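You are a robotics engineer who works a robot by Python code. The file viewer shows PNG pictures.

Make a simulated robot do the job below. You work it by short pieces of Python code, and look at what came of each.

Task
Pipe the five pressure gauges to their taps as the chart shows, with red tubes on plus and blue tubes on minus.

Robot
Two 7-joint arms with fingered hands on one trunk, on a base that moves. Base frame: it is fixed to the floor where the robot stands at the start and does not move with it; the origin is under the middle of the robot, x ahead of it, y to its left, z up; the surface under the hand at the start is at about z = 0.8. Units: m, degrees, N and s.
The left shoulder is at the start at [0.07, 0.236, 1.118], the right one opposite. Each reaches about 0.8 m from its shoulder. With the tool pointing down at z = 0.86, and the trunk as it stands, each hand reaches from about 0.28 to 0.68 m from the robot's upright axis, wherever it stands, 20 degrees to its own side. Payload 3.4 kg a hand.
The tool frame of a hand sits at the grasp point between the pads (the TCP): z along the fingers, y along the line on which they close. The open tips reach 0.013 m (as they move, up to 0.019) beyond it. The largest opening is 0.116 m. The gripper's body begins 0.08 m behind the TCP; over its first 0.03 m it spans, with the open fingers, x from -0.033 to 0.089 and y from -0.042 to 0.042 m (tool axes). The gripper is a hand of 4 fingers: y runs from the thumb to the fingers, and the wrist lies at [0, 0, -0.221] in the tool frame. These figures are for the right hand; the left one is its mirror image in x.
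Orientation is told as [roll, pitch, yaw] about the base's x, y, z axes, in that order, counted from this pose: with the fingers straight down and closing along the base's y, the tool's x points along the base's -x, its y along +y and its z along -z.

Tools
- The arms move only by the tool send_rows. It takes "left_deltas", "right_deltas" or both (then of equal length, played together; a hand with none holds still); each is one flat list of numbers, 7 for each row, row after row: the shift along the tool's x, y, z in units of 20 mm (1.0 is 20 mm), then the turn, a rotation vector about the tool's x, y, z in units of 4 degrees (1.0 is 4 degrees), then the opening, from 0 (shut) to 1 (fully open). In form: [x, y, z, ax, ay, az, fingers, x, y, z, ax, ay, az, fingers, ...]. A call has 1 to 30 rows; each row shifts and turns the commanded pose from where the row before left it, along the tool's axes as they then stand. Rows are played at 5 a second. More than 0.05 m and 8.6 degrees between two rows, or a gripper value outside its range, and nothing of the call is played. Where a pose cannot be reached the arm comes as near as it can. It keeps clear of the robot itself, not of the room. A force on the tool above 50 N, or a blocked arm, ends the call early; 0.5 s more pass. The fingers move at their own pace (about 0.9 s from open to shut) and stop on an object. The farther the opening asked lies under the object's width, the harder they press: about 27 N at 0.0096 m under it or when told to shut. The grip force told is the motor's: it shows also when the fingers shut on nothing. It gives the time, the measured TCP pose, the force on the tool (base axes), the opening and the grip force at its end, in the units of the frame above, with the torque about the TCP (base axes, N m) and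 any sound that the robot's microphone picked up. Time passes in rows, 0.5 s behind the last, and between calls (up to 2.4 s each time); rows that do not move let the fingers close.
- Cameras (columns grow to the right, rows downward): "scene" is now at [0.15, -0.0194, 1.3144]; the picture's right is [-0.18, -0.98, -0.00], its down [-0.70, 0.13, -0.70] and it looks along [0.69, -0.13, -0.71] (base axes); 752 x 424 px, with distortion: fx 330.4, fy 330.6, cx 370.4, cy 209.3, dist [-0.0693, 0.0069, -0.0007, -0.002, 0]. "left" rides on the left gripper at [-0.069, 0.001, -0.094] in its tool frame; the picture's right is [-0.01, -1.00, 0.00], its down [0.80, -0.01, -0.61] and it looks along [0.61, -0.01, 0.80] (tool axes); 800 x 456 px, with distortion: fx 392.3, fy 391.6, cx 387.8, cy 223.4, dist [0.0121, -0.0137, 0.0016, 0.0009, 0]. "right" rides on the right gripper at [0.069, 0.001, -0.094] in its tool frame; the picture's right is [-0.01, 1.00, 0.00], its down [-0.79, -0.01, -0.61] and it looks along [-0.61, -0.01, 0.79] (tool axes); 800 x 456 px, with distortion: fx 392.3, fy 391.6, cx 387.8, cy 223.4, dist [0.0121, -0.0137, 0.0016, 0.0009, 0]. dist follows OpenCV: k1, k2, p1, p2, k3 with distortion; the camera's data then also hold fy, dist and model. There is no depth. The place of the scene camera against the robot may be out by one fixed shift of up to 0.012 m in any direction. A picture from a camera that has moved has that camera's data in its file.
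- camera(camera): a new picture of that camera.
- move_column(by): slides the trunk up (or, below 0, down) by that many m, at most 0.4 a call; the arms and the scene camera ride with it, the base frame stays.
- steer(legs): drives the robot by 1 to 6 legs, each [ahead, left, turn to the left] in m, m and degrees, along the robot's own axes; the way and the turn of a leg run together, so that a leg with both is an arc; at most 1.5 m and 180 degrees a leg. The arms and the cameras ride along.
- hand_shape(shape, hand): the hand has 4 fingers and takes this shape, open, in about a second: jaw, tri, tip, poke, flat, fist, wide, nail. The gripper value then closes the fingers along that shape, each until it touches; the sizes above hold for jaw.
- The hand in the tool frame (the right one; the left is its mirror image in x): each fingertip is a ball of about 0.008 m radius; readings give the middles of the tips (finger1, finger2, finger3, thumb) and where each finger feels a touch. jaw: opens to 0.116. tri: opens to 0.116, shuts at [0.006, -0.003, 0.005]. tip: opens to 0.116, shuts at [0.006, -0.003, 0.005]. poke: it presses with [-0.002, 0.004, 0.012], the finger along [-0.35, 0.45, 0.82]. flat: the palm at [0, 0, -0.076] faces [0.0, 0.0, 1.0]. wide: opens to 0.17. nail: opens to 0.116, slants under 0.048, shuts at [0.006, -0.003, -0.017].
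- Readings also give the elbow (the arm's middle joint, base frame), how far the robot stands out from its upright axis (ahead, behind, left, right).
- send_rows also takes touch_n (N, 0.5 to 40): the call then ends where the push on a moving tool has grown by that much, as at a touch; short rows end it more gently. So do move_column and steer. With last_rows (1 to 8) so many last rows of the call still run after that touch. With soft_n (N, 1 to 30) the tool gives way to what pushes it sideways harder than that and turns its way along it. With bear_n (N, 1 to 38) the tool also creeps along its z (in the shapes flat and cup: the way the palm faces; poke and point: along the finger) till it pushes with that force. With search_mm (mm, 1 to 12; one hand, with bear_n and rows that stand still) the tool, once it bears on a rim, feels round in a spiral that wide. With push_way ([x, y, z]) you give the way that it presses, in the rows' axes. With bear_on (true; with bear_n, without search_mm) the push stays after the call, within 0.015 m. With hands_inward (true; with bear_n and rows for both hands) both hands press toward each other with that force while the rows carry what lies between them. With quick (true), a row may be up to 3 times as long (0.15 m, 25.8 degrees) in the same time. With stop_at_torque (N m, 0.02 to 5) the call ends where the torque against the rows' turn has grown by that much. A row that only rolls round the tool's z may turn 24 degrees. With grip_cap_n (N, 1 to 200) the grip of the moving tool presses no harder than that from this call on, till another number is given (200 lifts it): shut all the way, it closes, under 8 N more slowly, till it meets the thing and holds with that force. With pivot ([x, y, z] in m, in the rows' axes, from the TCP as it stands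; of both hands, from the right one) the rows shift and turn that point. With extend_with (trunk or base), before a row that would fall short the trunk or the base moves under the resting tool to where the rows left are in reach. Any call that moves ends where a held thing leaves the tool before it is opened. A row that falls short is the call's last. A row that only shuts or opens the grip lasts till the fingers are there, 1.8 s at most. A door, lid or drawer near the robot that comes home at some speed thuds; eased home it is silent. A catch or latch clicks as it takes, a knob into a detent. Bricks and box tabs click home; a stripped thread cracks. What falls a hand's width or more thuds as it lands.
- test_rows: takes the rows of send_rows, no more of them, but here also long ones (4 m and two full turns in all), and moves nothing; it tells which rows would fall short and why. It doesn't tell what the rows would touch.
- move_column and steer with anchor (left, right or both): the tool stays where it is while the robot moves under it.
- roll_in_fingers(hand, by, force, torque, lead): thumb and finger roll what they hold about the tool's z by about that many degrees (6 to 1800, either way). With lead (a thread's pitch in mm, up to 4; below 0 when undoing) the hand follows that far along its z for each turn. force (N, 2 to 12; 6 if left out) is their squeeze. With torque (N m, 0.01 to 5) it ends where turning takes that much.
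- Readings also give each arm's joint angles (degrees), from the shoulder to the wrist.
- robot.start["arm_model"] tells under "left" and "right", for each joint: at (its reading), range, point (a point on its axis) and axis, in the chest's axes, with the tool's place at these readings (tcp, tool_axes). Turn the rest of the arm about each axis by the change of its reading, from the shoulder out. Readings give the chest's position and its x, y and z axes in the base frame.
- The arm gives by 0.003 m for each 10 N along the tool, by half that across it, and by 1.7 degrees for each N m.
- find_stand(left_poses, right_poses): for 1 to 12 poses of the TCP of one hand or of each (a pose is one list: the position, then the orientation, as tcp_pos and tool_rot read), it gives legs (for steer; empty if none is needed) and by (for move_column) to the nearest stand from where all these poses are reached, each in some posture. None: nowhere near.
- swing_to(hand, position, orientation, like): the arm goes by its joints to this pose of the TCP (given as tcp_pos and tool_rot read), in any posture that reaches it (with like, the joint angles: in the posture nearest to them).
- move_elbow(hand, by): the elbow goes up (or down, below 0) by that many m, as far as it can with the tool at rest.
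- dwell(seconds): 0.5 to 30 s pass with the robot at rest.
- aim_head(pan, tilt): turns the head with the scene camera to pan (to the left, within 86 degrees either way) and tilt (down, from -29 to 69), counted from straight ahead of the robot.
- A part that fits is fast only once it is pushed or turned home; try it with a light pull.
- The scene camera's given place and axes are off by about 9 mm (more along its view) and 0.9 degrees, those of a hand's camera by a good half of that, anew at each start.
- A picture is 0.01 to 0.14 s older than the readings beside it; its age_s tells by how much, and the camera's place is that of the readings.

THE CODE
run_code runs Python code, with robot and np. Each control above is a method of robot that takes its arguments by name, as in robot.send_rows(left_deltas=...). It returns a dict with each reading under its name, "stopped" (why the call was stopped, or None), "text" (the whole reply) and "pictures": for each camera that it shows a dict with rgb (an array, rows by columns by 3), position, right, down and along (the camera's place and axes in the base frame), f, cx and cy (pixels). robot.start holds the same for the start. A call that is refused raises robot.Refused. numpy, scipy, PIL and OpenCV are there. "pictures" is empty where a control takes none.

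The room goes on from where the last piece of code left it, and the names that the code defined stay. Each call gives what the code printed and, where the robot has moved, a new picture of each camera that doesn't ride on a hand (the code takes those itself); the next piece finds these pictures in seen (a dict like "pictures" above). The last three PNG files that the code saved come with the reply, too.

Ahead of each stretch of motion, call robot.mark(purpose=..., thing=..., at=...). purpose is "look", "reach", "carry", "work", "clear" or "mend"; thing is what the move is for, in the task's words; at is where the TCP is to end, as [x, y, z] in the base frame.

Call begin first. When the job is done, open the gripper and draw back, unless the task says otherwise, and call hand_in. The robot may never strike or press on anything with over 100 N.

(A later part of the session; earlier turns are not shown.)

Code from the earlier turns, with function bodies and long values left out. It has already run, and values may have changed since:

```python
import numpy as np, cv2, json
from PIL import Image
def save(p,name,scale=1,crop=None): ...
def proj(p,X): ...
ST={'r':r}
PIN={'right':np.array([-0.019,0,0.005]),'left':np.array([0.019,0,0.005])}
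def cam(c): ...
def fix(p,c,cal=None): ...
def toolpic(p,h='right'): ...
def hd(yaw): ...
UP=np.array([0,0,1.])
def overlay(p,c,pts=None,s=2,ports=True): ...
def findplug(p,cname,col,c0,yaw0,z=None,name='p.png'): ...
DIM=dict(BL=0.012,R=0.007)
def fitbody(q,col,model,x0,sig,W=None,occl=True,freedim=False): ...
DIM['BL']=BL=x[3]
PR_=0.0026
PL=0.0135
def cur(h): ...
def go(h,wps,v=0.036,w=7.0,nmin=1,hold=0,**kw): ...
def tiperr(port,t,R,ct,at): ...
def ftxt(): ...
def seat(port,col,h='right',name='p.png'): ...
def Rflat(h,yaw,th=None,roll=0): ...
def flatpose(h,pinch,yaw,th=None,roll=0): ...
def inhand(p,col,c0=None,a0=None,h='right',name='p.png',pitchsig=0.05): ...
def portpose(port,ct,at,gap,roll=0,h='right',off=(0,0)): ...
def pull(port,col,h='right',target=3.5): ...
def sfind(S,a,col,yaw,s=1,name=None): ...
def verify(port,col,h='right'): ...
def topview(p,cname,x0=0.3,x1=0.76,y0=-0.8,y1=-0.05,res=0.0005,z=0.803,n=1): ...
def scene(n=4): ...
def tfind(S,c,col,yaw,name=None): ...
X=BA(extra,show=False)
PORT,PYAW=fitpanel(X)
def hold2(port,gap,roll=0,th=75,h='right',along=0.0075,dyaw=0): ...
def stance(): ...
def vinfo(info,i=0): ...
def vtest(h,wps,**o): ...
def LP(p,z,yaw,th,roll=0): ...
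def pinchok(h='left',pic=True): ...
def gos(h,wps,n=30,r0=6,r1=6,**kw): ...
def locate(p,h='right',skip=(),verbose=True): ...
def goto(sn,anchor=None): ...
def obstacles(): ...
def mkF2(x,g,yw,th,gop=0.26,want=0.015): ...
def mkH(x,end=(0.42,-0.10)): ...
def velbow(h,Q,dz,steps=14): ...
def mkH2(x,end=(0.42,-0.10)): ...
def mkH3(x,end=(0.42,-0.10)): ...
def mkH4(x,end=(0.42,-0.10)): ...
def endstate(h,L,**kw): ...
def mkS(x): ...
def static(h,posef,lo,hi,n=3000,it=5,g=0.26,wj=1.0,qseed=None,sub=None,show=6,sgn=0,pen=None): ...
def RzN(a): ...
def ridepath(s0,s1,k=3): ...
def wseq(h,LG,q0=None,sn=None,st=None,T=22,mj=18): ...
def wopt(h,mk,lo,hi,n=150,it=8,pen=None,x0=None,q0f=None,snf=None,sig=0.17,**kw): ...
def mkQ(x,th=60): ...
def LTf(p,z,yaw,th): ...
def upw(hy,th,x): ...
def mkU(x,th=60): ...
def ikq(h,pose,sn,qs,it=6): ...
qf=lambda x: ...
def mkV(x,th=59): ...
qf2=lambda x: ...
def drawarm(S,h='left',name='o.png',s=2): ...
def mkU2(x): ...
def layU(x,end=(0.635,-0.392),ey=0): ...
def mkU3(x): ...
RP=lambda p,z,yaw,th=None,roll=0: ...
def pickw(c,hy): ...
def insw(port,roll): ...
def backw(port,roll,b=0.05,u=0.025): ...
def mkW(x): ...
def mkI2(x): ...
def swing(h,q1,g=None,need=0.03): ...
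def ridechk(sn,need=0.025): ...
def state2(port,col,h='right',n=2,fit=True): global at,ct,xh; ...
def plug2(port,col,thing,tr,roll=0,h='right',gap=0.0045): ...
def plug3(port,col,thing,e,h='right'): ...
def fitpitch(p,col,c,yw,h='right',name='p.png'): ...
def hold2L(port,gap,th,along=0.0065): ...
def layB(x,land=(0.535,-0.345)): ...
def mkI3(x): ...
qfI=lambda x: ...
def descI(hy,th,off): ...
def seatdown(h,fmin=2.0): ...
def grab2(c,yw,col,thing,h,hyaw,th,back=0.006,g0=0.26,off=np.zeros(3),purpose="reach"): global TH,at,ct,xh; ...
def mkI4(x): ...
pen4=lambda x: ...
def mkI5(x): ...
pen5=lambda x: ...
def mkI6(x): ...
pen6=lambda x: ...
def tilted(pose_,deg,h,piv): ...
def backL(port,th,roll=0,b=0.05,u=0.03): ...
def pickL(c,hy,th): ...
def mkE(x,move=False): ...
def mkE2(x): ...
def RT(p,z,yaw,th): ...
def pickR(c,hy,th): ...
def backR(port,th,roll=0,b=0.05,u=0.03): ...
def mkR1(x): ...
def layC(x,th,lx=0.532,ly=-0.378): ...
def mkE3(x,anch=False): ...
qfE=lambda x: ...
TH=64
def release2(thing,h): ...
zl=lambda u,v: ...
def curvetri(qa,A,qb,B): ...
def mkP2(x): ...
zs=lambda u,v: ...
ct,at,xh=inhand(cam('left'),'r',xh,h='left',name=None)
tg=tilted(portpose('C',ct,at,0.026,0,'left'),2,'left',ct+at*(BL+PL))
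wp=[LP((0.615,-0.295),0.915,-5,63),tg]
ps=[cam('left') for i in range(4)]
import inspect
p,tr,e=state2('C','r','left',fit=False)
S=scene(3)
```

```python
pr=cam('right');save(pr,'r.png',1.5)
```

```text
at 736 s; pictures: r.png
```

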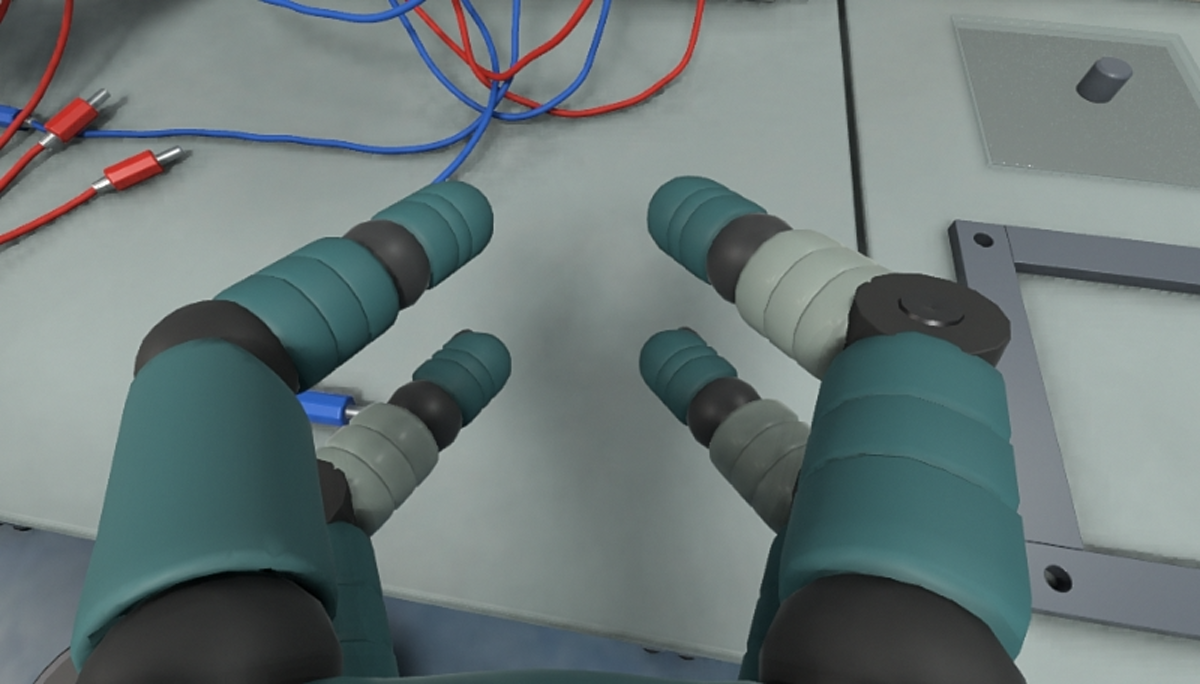

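```python
ps=[cam('left') for i in range(8)];p=dict(ps[-1]);p['rgb']=np.mean([q['rgb'] for q in ps],0).round().astype(np.uint8)
print(DIM,PR_,xh)
q=fix(toolpic(p,'left'),'left');Rf=Rflat('left',0);A0=Rf.T@[1,0,0];L0=Rf.T@[0,1,0];U0=Rf.T@UP
x0,y0,x1,y1=355,180,435,330;sc=6
base=cv2.resize(p['rgb'][y0:y1,x0:x1],None,fx=sc,fy=sc,interpolation=cv2.INTER_CUBIC)
ims=[base.copy()]
for pt in (0,8,15):
    c,a,x=inhand(p,'r',[xh[0],xh[1],xh[2],pt,-0.0007],h='left',name=None,pitchsig=0.05)
    im=base.copy();e1=np.cross(a,L0);e1/=np.linalg.norm(e1);e2=np.cross(a,e1)
    def ring(s,r,n=6,ph=0): 
        an=np.radians(ph)+np.arange(n)*2*np.pi/n;return c+a*s+r*(np.outer(np.cos(an),e1)+np.outer(np.sin(an),e2))
    for s,r,n in ((BL,DIM['R'],24),(-BL,DIM['R'],24),(-BL,0.0036,24),(-BL-0.009,0.0024,24),(BL+PL,PR_,24)):
        u=(proj(q,ring(s,r,n))-[x0,y0]+0.5)*sc-0.5;cv2.polylines(im,[u.round().astype(np.int32)],True,(255,255,0),1)
    ims.append(im)
Image.fromarray(np.hstack(ims)).save('z.png')
save(p,'z2.png',6,(215,90,290,200))
```

```text
{'BL': np.float64(0.012679694736373827), 'R': np.float64(0.0069402320411444795)} 0.0026 [ 0.0043  0.0001 -0.2359  0.3421 -0.0007]
in hand: along,lat,yaw,pitch,up [ 0.0043  0.0001 -0.2426  0.017  -0.0007] fill 0.96
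in hand: along,lat,yaw,pitch,up [ 0.0041  0.0001 -0.0618  8.0084 -0.0007] fill 0.96
in hand: along,lat,yaw,pitch,up [ 0.0043  0.0001  0.0464 15.0005 -0.0007] fill 0.96
at 736 s; pictures: z.png, z2.png
```

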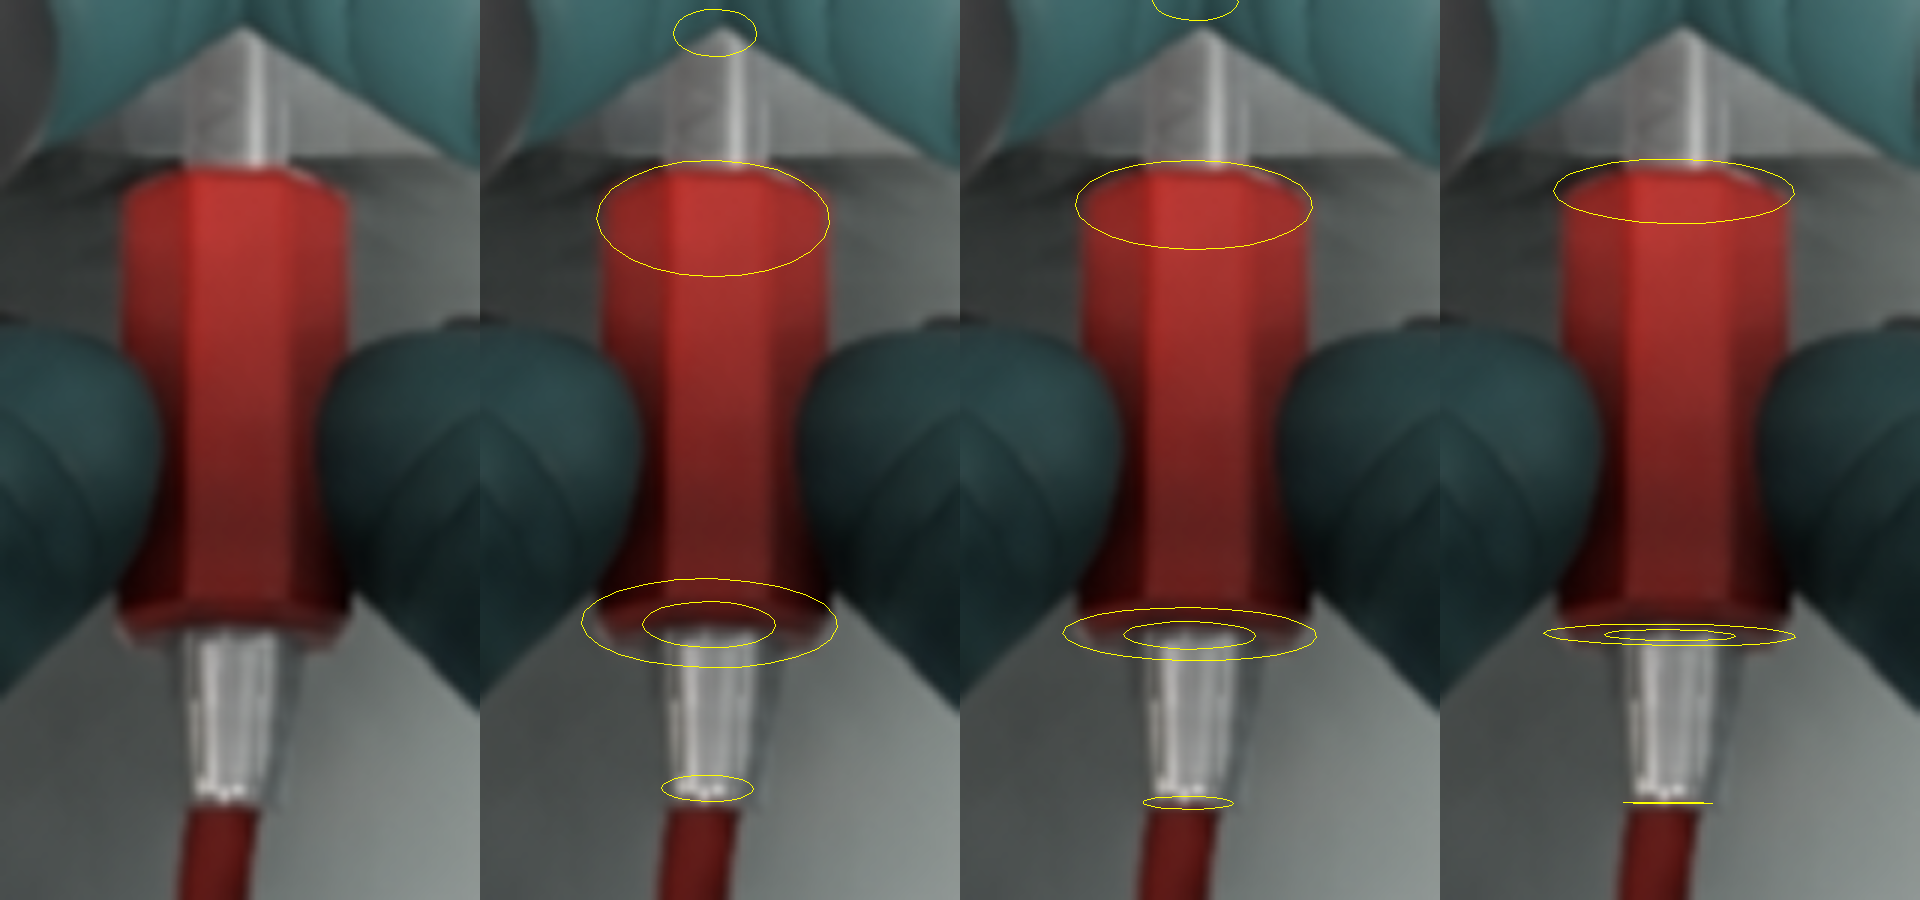

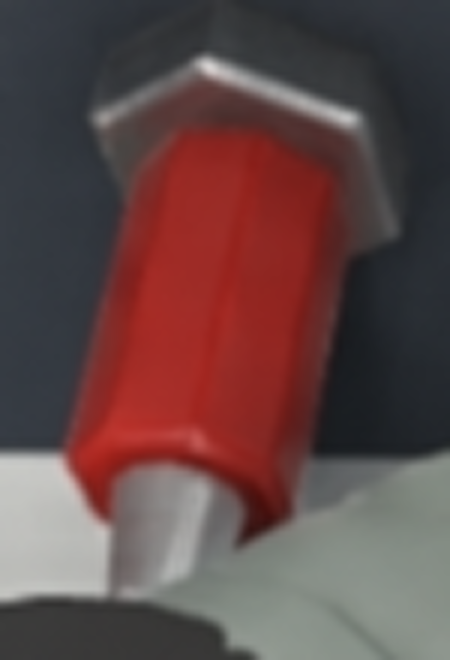

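```python
ct,at,xh=inhand(p,'r',[xh[0],xh[1],xh[2],6,-0.0007],h='left',name=None,pitchsig=0.05)
h='left';n=hd(PYAW)
tr=locate(p,h);e=tiperr('C',*tr,ct,at);print(e)
t,R=cur(h);d=n*(e[0][0]/1000-0.004)-(e[0][1]*hd(PYAW+90)+e[0][2]*UP)/1000
print(d, vtest(h,[(t+d,R),(t+d+n*0.018+UP*0.003,R)]))
```

```text
in hand: along,lat,yaw,pitch,up [ 0.0041  0.0001 -0.1133  6.0116 -0.0007] fill 0.96
locate ['C', 'E', 'letA0.98'] shift mm [-2.8 -0.1  0.7] rot [ 0.16 -0.    0.02] res px 0.7
(array([30.7385, -0.8423,  2.1099]), array([-0.3687,  7.37  ]))
  marg 21 err 0.0000 spd 8 len 1 [100, 7, -120, 81, -147, 70, 21] {'panel': -0.005}
2 ['every row is in reach']
[ 0.0267  0.0019 -0.0021] False
at 736 s; pictures: scene
```

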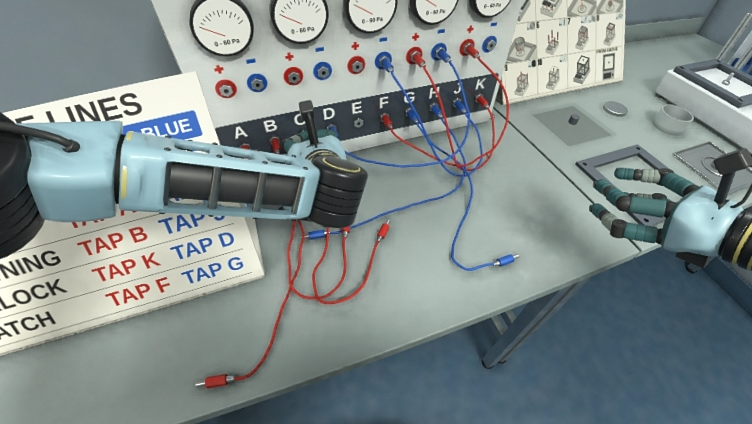

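```python
robot.mark(purpose="carry",thing="red tube's plug to tap C",at=list(t+d))
go(h,[(t+d,R)],v=0.012)
p,tr,e=state2('C','r','left');save(p,'l.png',1.5)
```

```text
left t 737.6 p [0.7016, -0.2861, 0.8886] rot [-1.3, -67.6, 3.2] F [0.2, 0.7, -0.5] w 0.0029 gf 26.8 q [101.1, 8.9, -120.2, 87.4, -148.7, 74.3, 24.2] stop None ['left_touch: [-, [0.0196, 0.0058, 0.004], [0.0195, -0.0075, 0.0053], -]']
in hand: along,lat,yaw,pitch,up [ 0.0039 -0.      0.0954  6.0185 -0.0007] fill 0.95
locate ['E', 'letA0.99'] shift mm [-1.8  0.5  0.2] rot [ 0.03  0.   -0.02] res px 0.1
gap,lat,up [ 6.3  1.1 -0.8] ang [-0.2  7.4] F [0.2, 0.7, -0.5]
at 738 s; pictures: scene, p.png, l.png
```

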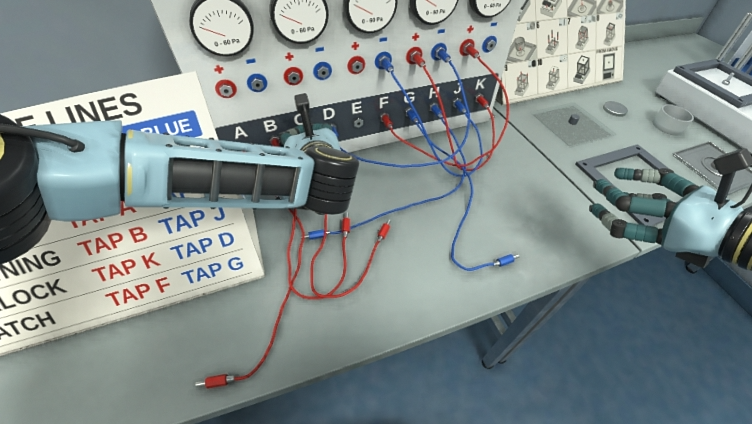

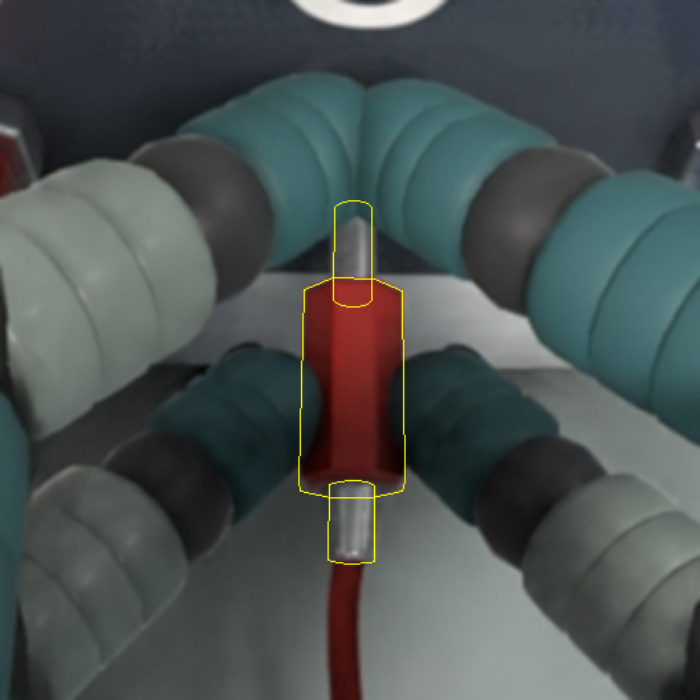

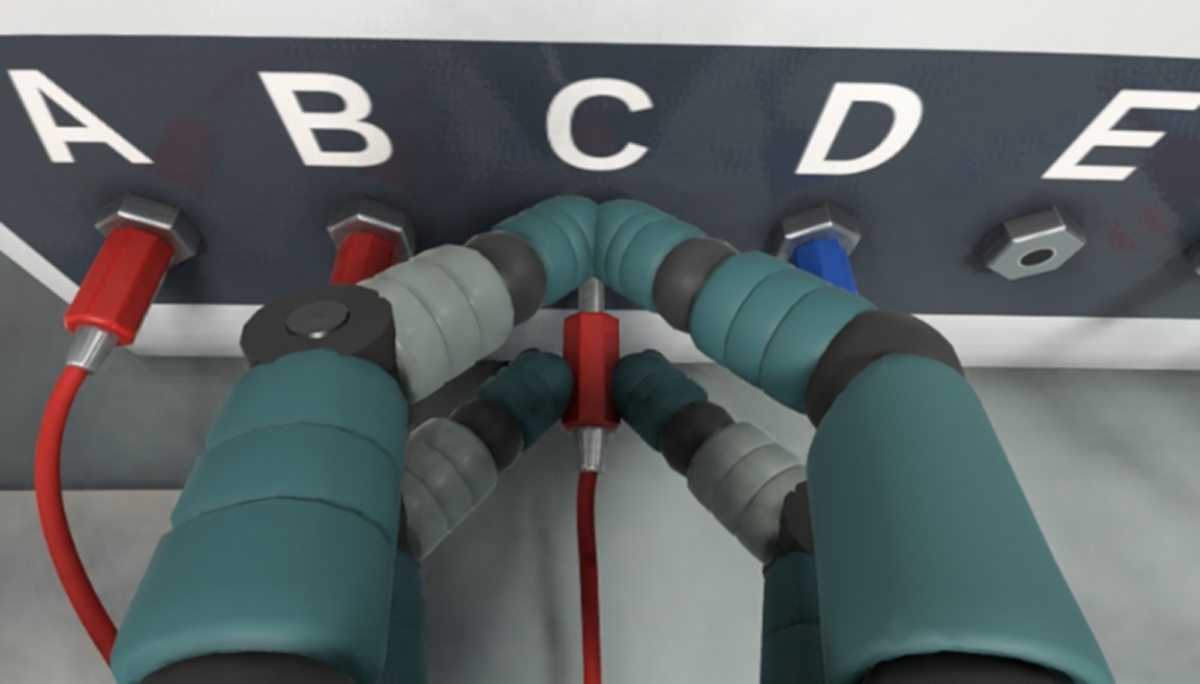

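```python
t,R=cur(h);lat=(-0.8*e[1]*hd(PYAW+90)+0.3*UP)/1000;gap=e[0]/1000
robot.mark(purpose="work",thing="red tube's plug into tap C",at=list(t+n*(gap+0.0133)))
r=go(h,[(t+lat+n*(gap-0.002),R),(t+lat+n*(gap+0.0045),R)],v=0.0032,touch_n=4)
p,tr,e=state2('C','r','left');save(p,'l.png',1.5);print(ftxt(),ST['r']['left_wrist_torque'])
```

```text
left t 739.5 p [0.7106, -0.2862, 0.8896] rot [-1.1, -67.4, 3.1] F [-1.7, 1.0, 0.5] w 0.0029 gf 27.0 q [100.6, 8.5, -120.1, 85.1, -148.6, 72.9, 23.2] stop stopped in row 5 (left hand): the force on the tool changed by as much as was asked; the commanded pose now lies on the row's line, as far along as the tool got ['left_touch: [-, [0.0195, 0.0065, 0.0045], [0.0193, -0.0062, 0.0052], -]', "stopped in row 5 (left hand): the force on the tool changed by as much as was asked; the commanded pose now lies on the row's line, as far along as the tool got"]
in hand: along,lat,yaw,pitch,up [ 0.004  -0.      0.4351  6.0291 -0.0007] fill 0.95
locate ['E', 'letA0.81'] shift mm [-2.2 -0.2  0.7] rot [ 0.07  0.01 -0.09] res px 0.25
gap,lat,up [-2.1  0.4 -0.6] ang [0.1 7.4] F [-1.7, 1.0, 0.5]
["stopped in row 5 (left hand): the force on the tool changed by as much as was asked; the commanded pose now lies on the row's line, as far along as the tool got"] [0.02, 0.03, 0.01]
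at 739 s; pictures: scene, p.png, l.png
```

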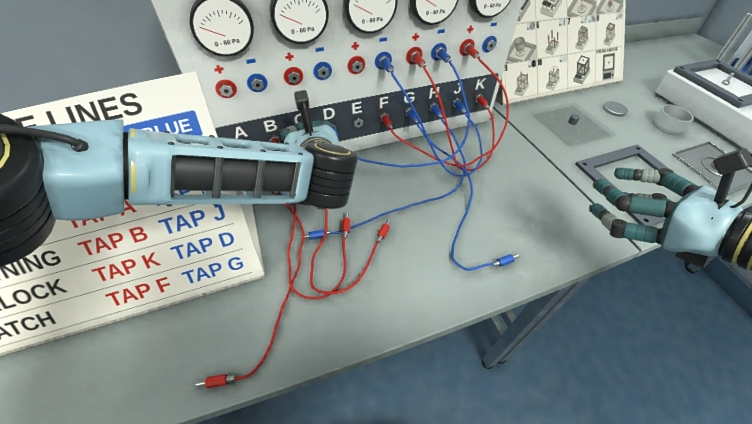

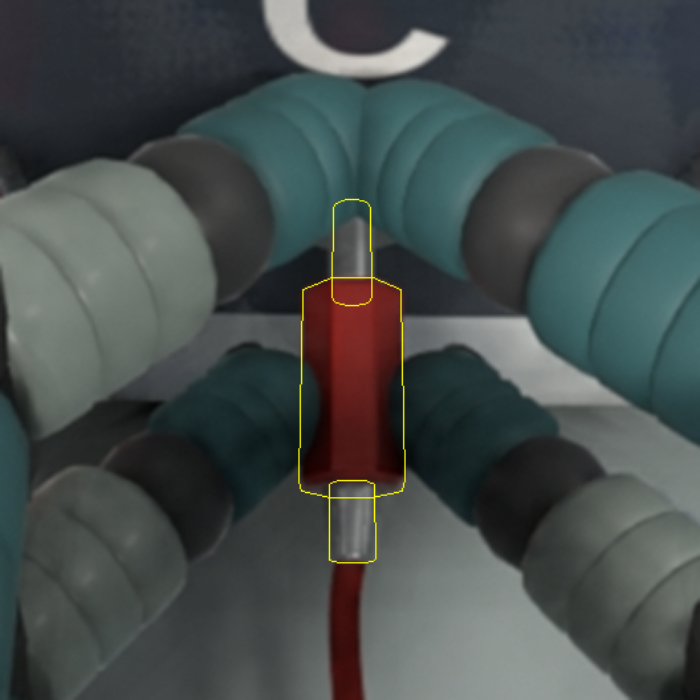

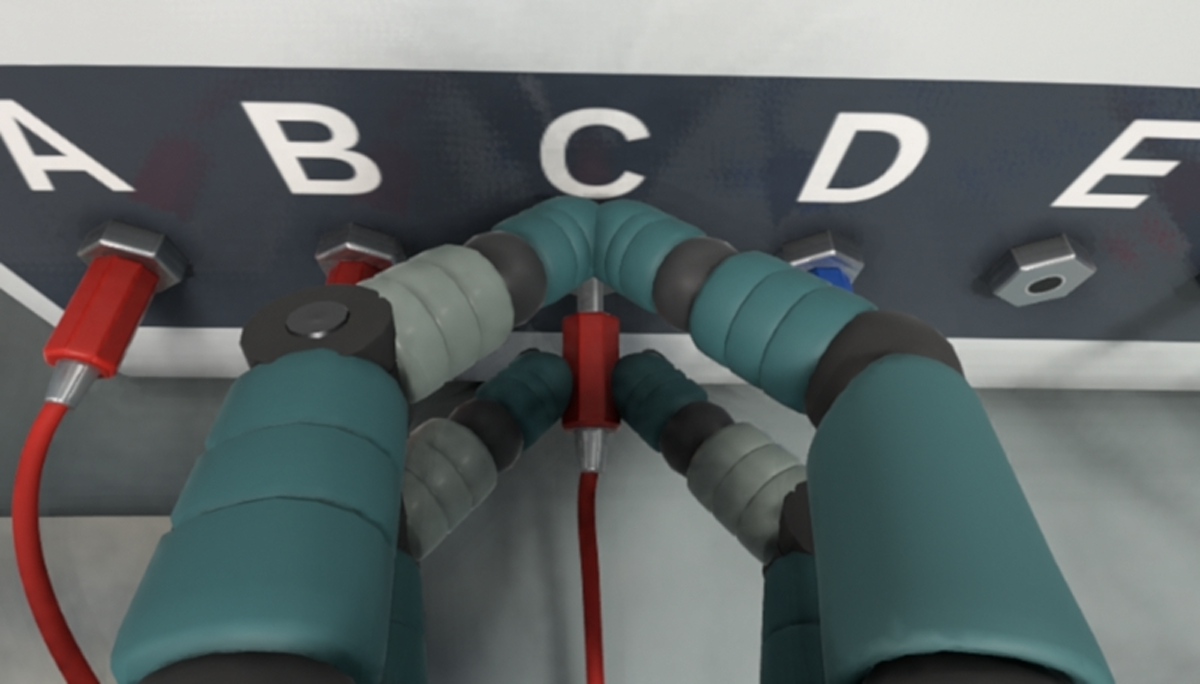

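```python
t,R=cur(h)
r=go(h,[(t+n*0.0012,R)],v=0.002,hold=3)
print(ftxt(),ST['r']['left_wrist_torque'],[l for l in r['text'].split('\n') if 'mean' in l])
p,tr,e=state2('C','r','left',n=6);save(p,'z.png',6,(335,150,455,330))
```

```text
left t 740.5 p [0.7109, -0.2865, 0.8901] rot [-1.1, -67.3, 3.1] F [-3.9, 0.3, -0.6] w 0.0029 gf 27.3 q [100.6, 8.4, -120.0, 84.8, -148.3, 72.7, 22.9] stop None ['left_touch: [-, [0.0196, 0.0066, 0.0053], [0.0192, -0.0076, 0.0035], -]']
[] [0.03, 0.04, 0.05] ['left_mean force: [-3.3, 1.2, -0.52]', 'right_mean force: [0.31, -0.17, 0.14]']
in hand: along,lat,yaw,pitch,up [ 0.0038 -0.      1.0461  6.0385 -0.0007] fill 0.95
locate ['E', 'letA0.82'] shift mm [-2.2  0.5  1.2] rot [ 0.05  0.   -0.04] res px 0.15
gap,lat,up [-2.2  0.3 -0. ] ang [0.8 7.2] F [-3.9, 0.3, -0.6]
at 740 s; pictures: scene, p.png, z.png
```

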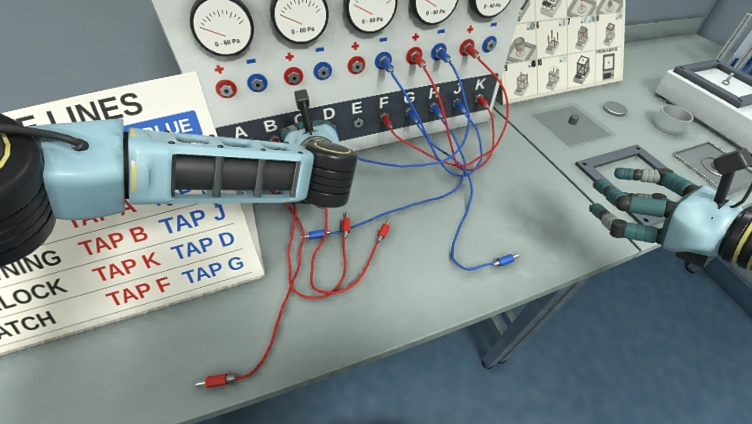

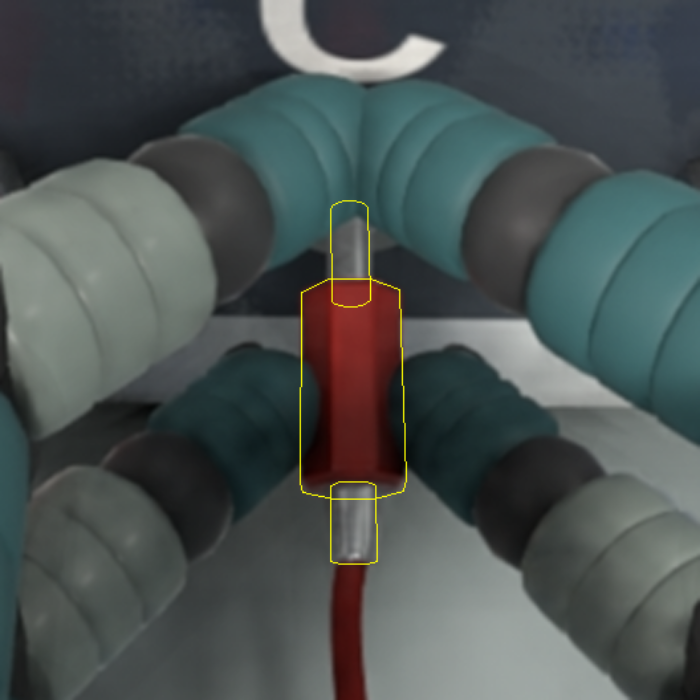

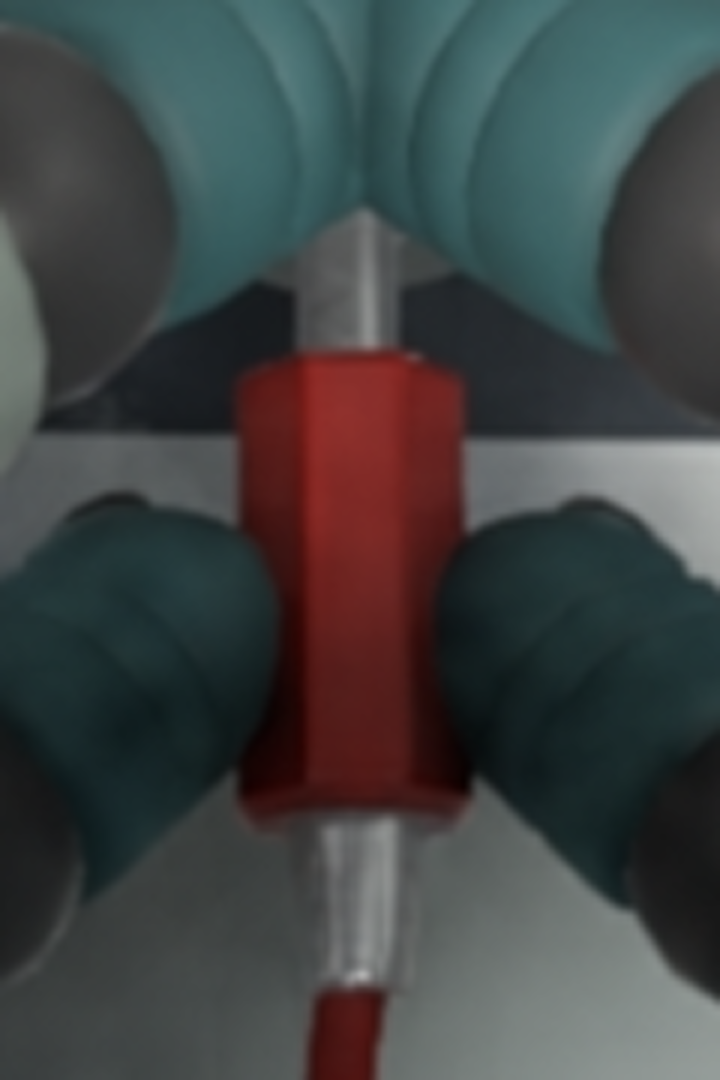

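```python
t,R=cur(h);Lf=hd(PYAW+90)
r=go(h,[(t+Lf*0.0008+n*0.0003,R),(t+Lf*0.0009+n*0.005+UP*0.0008,R)],v=0.0025,touch_n=5,hold=2)
print(ftxt(),ST['r']['left_wrist_torque'],[l for l in r['text'].split('\n') if 'left_mean' in l])
p,tr,e=state2('C','r','left',n=6);save(p,'z.png',6,(335,150,455,330))
```

```text
left t 742.0 p [0.7133, -0.2867, 0.8907] rot [-1.2, -67.0, 3.0] F [-2.2, 0.7, 1.3] w 0.0029 gf 27.2 q [100.8, 8.8, -119.8, 84.8, -148.1, 72.3, 22.4] stop stopped in row 5 (left hand): the force on the tool changed by as much as was asked; the commanded pose now lies on the row's line, as far along as the tool got ['left_touch: [-, [0.0201, 0.0057, 0.0042], [0.0187, -0.0072, 0.0048], -]', "stopped in row 5 (left hand): the force on the tool changed by as much as was asked; the commanded pose now lies on the row's line, as far along as the tool got"]
["stopped in row 5 (left hand): the force on the tool changed by as much as was asked; the commanded pose now lies on the row's line, as far along as the tool got"] [-0.04, 0.05, 0.02] []
in hand: along,lat,yaw,pitch,up [ 0.0038  0.      0.2636  6.0462 -0.0007] fill 0.95
locate ['E', 'letA0.82'] shift mm [-2.2  0.4  0.9] rot [ 0.08  0.01 -0.08] res px 0.25
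gap,lat,up [-3.7  0.5  0.8] ang [-0.1  6.9] F [-2.2, 0.7, 1.3]
at 742 s; pictures: scene, p.png, z.png
```

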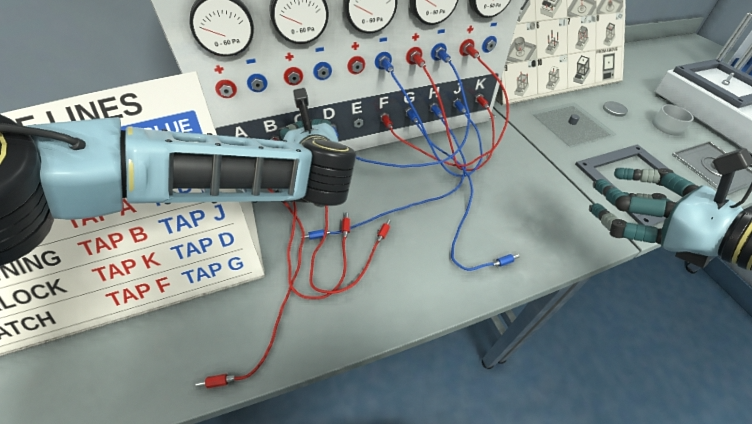

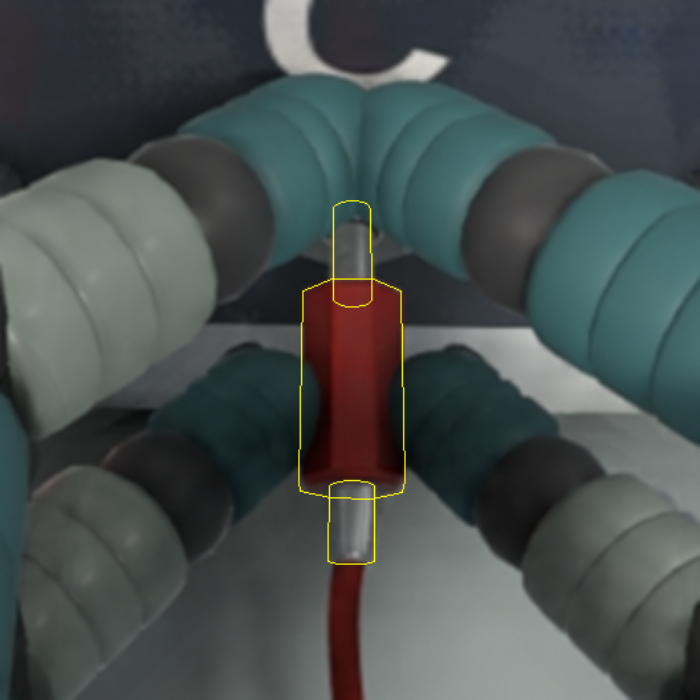

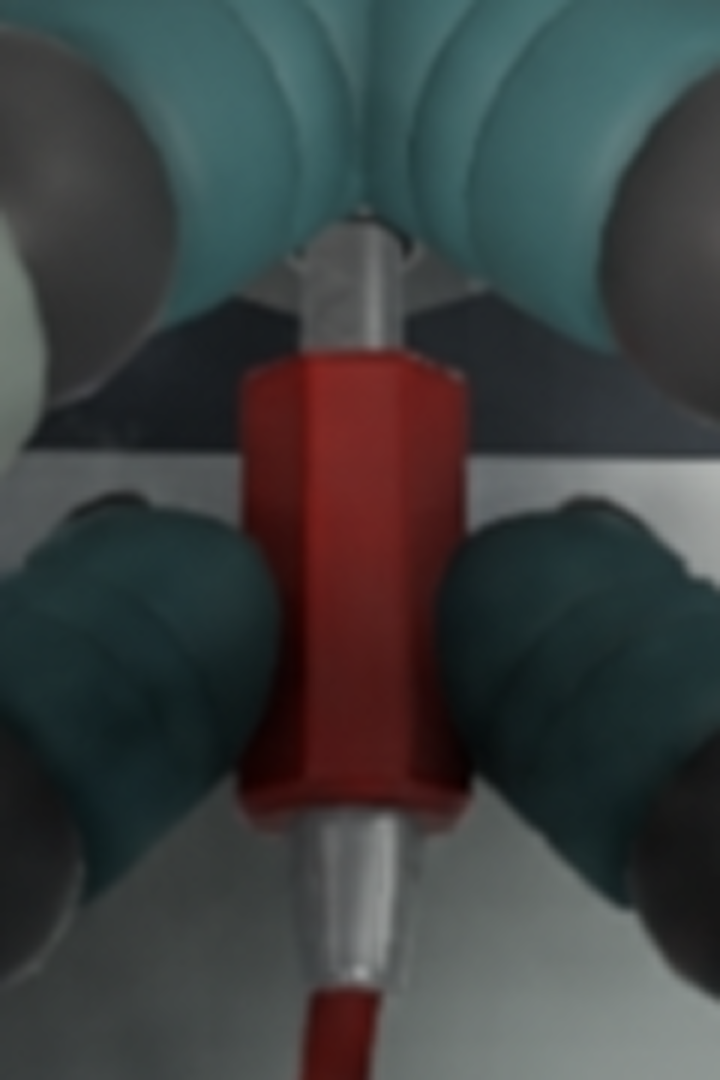

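```python
t,R=cur(h)
p1=tilted((t+n*0.001+UP*0.0022,R),1.0,h,PIN[h]);p2=tilted((t+n*0.0045+UP*0.003,R),1.8,h,PIN[h])
print(np.degrees(np.arccos(-p2[1][2,2])))
r=go(h,[p1,p2],v=0.0022,touch_n=9)
print(ftxt(),ST['r']['left_wrist_torque'])
p,tr,e=state2('C','r','left',n=4);save(p,'z.png',6,(335,150,455,330))
```

```text
68.69662463141266
left t 743.2 p [0.714, -0.2862, 0.893] rot [-0.8, -68.5, 2.7] F [-5.5, 0.0, -0.8] w 0.0029 gf 27.1 q [100.6, 8.5, -120.2, 84.4, -149.4, 72.4, 23.0] stop None ['left_touch: [-, [0.0188, 0.0055, 0.0048], [0.0195, -0.007, 0.0044], -]']
[] [0.01, 0.17, 0.01]
in hand: along,lat,yaw,pitch,up [ 0.0035 -0.0001  0.7608  6.0396 -0.0007] fill 0.93
locate ['E', 'letA0.88'] shift mm [-2.2  0.3  0.2] rot [ 0.06  0.01 -0.07] res px 0.2
gap,lat,up [-6.   0.6  3.9] ang [0.2 8.3] F [-5.5, 0.0, -0.8]
at 743 s; pictures: scene, p.png, z.png
```

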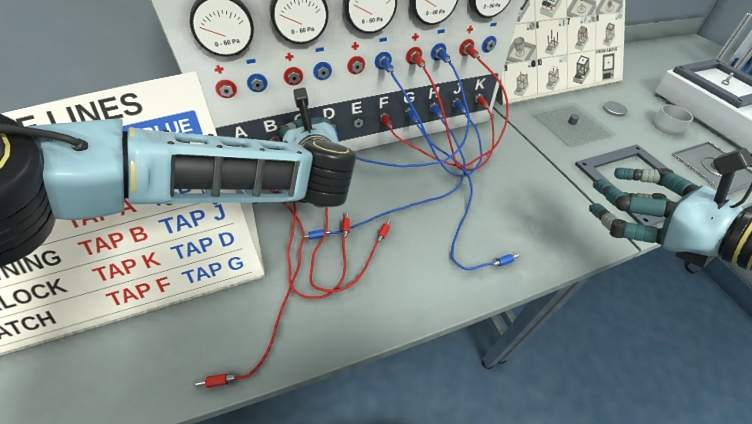

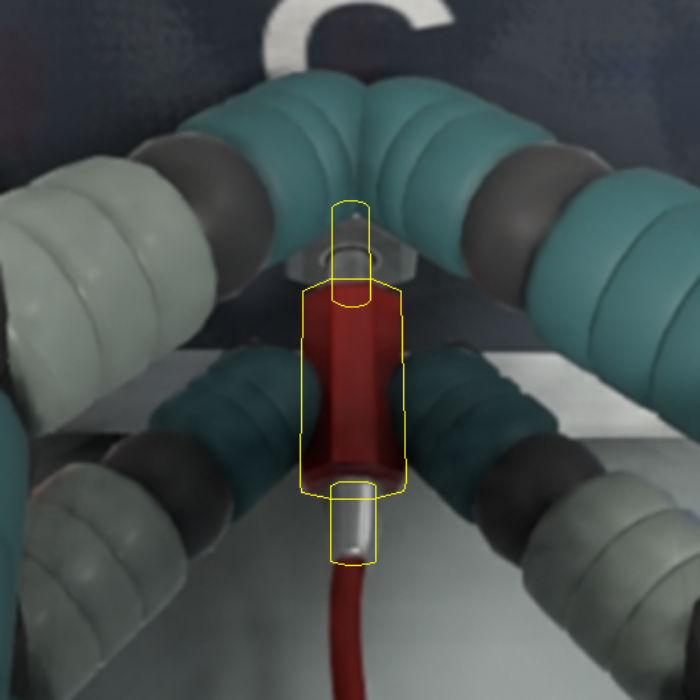

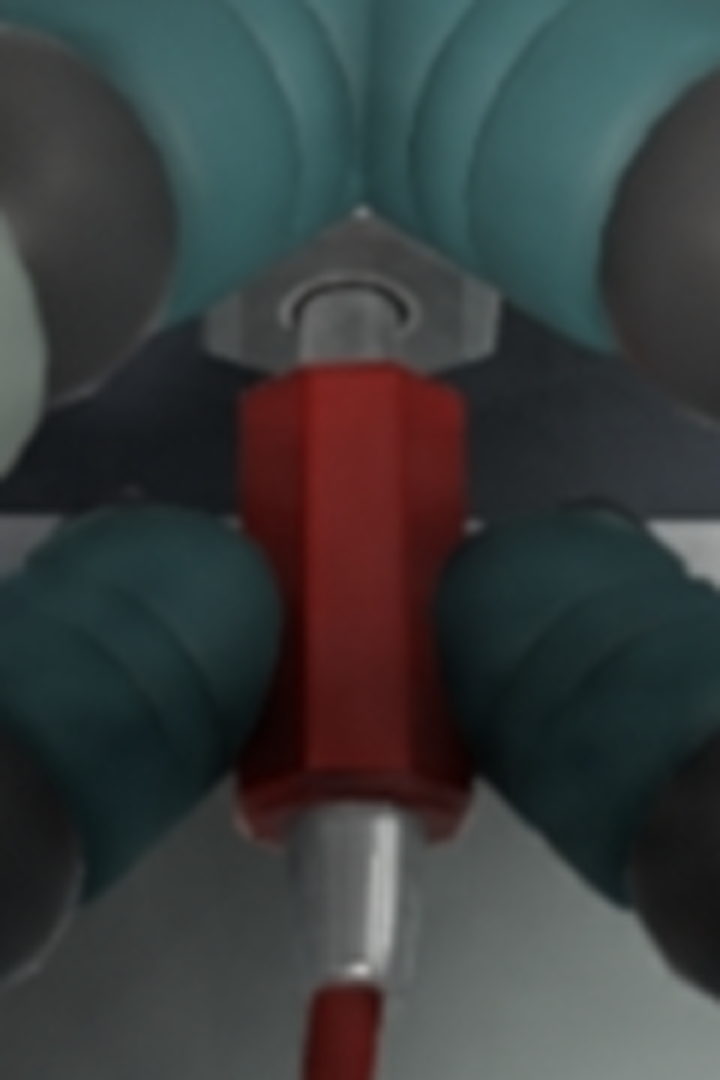

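```python
t,R=cur(h)
p1=tilted((t+n*0.002,R),3.0,h,PIN[h]);p2=(p1[0]+n*0.0125,p1[1])
r=go(h,[p1,p2],v=0.0032,touch_n=17)
print(ftxt());p,g=seat('C','r',h)
snap=any('snap' in l for l in ftxt())
if snap and g<2: ok=verify('C','r',h)
```

```text
left t 744.8 p [0.7209, -0.2866, 0.8946] rot [-0.9, -71.1, 2.4] F [-19.1, 1.8, -0.5] w 0.0033 gf 27.1 q [99.5, 7.5, -121.4, 82.1, -152.5, 72.0, 24.5] stop None ['left_touch: [-, [0.019, 0.0074, 0.0039], [0.0188, -0.0053, 0.0038], -]']
['heard: snap']
body to nut mm 0.1 fill 0.94 F [-19.1, 1.8, -0.5] T [0.05, 0.43, 0.08]
left t 746.1 p [0.7191, -0.2841, 0.8941] rot [-1.4, -72.0, 3.2] F [4.2, 0.2, 1.8] w 0.003 gf 27.2 q [99.8, 7.8, -121.5, 84.0, -153.6, 73.7, 25.8] stop None ['left_touch: [-, [0.019, 0.0069, 0.0042], [0.0196, -0.0066, 0.0045], -]']
[]
body to nut mm 0.6 fill 0.96 F [4.2, 0.2, 1.8] T [0.02, -0.05, -0.03]
OK C
at 746 s; pictures: scene, p.png
```

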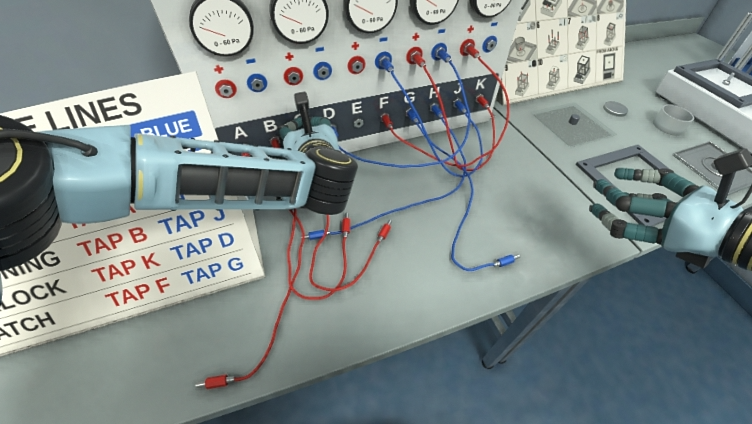

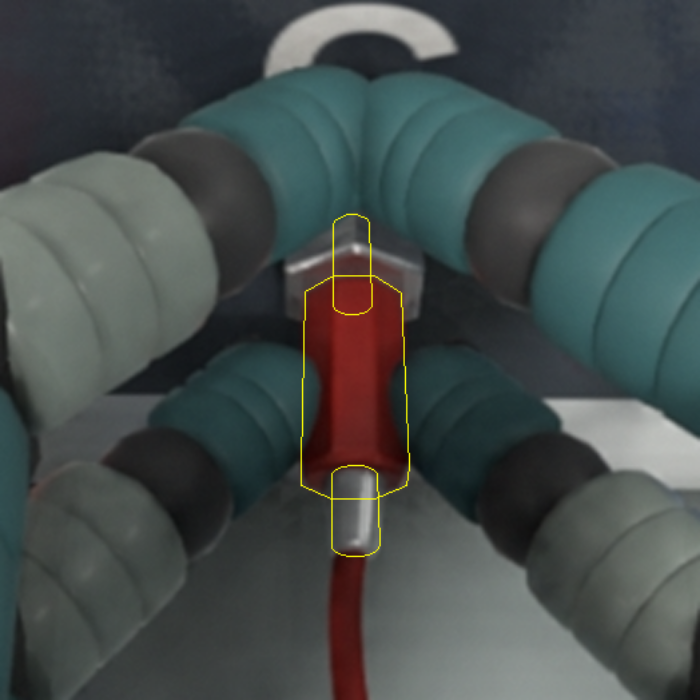

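```python
S=scene(6);save(S,'s.png',4,(250,150,450,340))
```

```text
at 746 s; pictures: s.png
```

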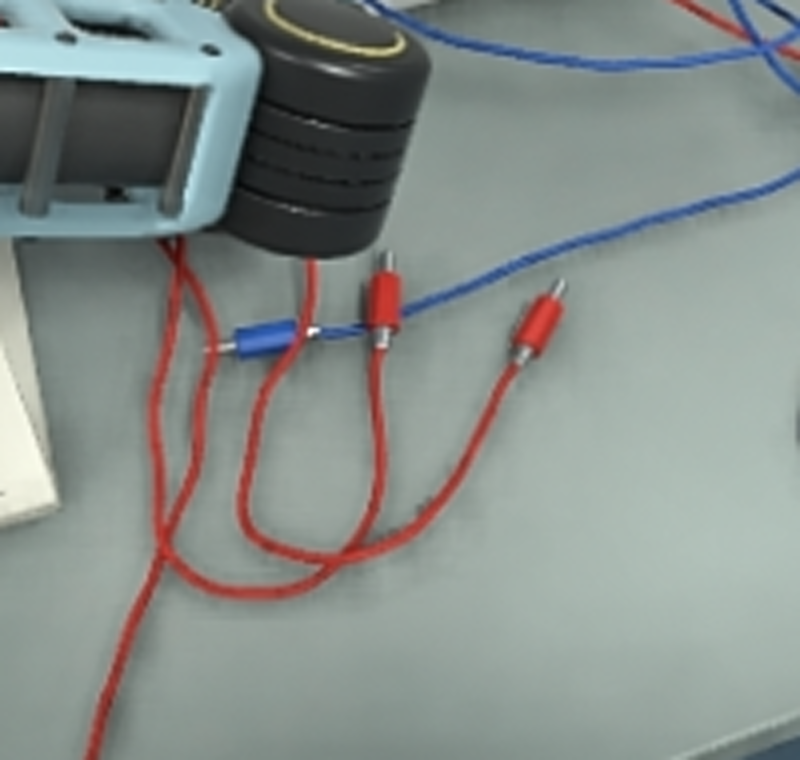

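```python
ce,ye=sfind(S,(250+540/4,150+322/4),'r',-40,name='p.png')
pr=cam('right');ce2,ye2=findplug(pr,'right','r',ce,ye,name='p2.png')
print(ST['r']['left_joint angles'],stance(),obstacles().keys())
print({k:v.round(3) for k,v in X.items()})
Image.fromarray(topview(S,'scene',0.3,0.8,-0.75,0.0,0.0006)).save('t.png')
```

```text
plug [ 0.518  -0.3741  0.8065] -42.5 fill 0.95
plug [ 0.5179 -0.3764  0.8065] -42.0 fill 0.97
[99.8, 7.8, -121.5, 84.0, -153.6, 73.7, 25.8] [ 0.0523 -0.2199  1.0687 -9.3   ] dict_keys(['panel', 'gauges', 'table', 'wall', 'chart', 'chartbase', 'plugK', 'plugJ', 'plugH', 'plugF', 'plugG', 'plugU8', 'plugU6', 'plugU5', 'plugA', 'plugD', 'plugU7', 'plugB', 'plugC', 'upstand', 'gusR0', 'gusR1', 'gusR2', 'gusR3', 'gusL0', 'gusL1', 'gusL2', 'gusL3'])
{'A': array([ 0.728, -0.173,  0.874]), 'B': array([ 0.731, -0.229,  0.874]), 'C': array([ 0.734, -0.284,  0.874]), 'D': array([ 0.737, -0.339,  0.874]), 'E': array([ 0.739, -0.394,  0.873]), 'F': array([ 0.74 , -0.449,  0.874]), 'G': array([ 0.742, -0.504,  0.875]), 'H': array([ 0.744, -0.558,  0.875]), 'J': array([ 0.747, -0.613,  0.875]), 'K': array([ 0.747, -0.668,  0.877]), 'U0': array([ 0.727, -0.176,  0.991]), 'U1': array([ 0.729, -0.226,  0.991]), 'U2': array([ 0.733, -0.286,  0.99 ]), 'U3': array([ 0.735, -0.336,  0.99 ]), 'U4': array([ 0.738, -0.396,  0.99 ]), 'U5': array([ 0.74 , -0.446,  0.99 ]), 'U6': array([ 0.742, -0.507,  0.99 ]), 'U7': array([ 0.744, -0.556,  0.99 ]), 'U8': array([ 0.745, -0.615,  0.991]), 'U9': array([ 0.747, -0.665,  0.992]), 'cBL': array([0.469, 0.25 , 0.8  ]), 'cBR': array([ 0.492, -0.169,  0.801]), 'cBack': array([ 0.685, -0.159,  0.802]), 'cTL': array([0.623, 0.259, 1.063]), 'cTR': array([ 0.646, -0.162,  1.062]), 'pBL': array([ 0.735, -0.121,  0.801]), 'pTL': array([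 0.737, -0.122,  1.167]), 'pTLb': array([ 0.854, -0.117,  1.166]), 'paL': array([ 0.695, -0.253,  0.807]), 'paR': array([ 0.691, -0.705,  0.807]), 'pbL': array([ 0.619, -0.26 ,  0.808]), 'pcL': array([ 0.551, -0.266,  0.808]), 'pcR': array([ 0.584, -0.721,  0.804]), 'pdL': array([0.431, 0.152, 0.806]), 'pdR': array([ 0.448, -0.304,  0.808]), 'peL': array([ 0.405, -0.056,  0.807]), 'peR': array([ 0.434, -0.49 ,  0.807]), 'pfL': array([ 0.377, -0.212,  0.807]), 'pfR': array([ 0.421, -0.647,  0.809]), 'pgN': array([0.374, 0.301, 0.808]), 'piL': array([0.926, 0.128, 0.802])}
at 746 s; pictures: p.png, p2.png, t.png
```

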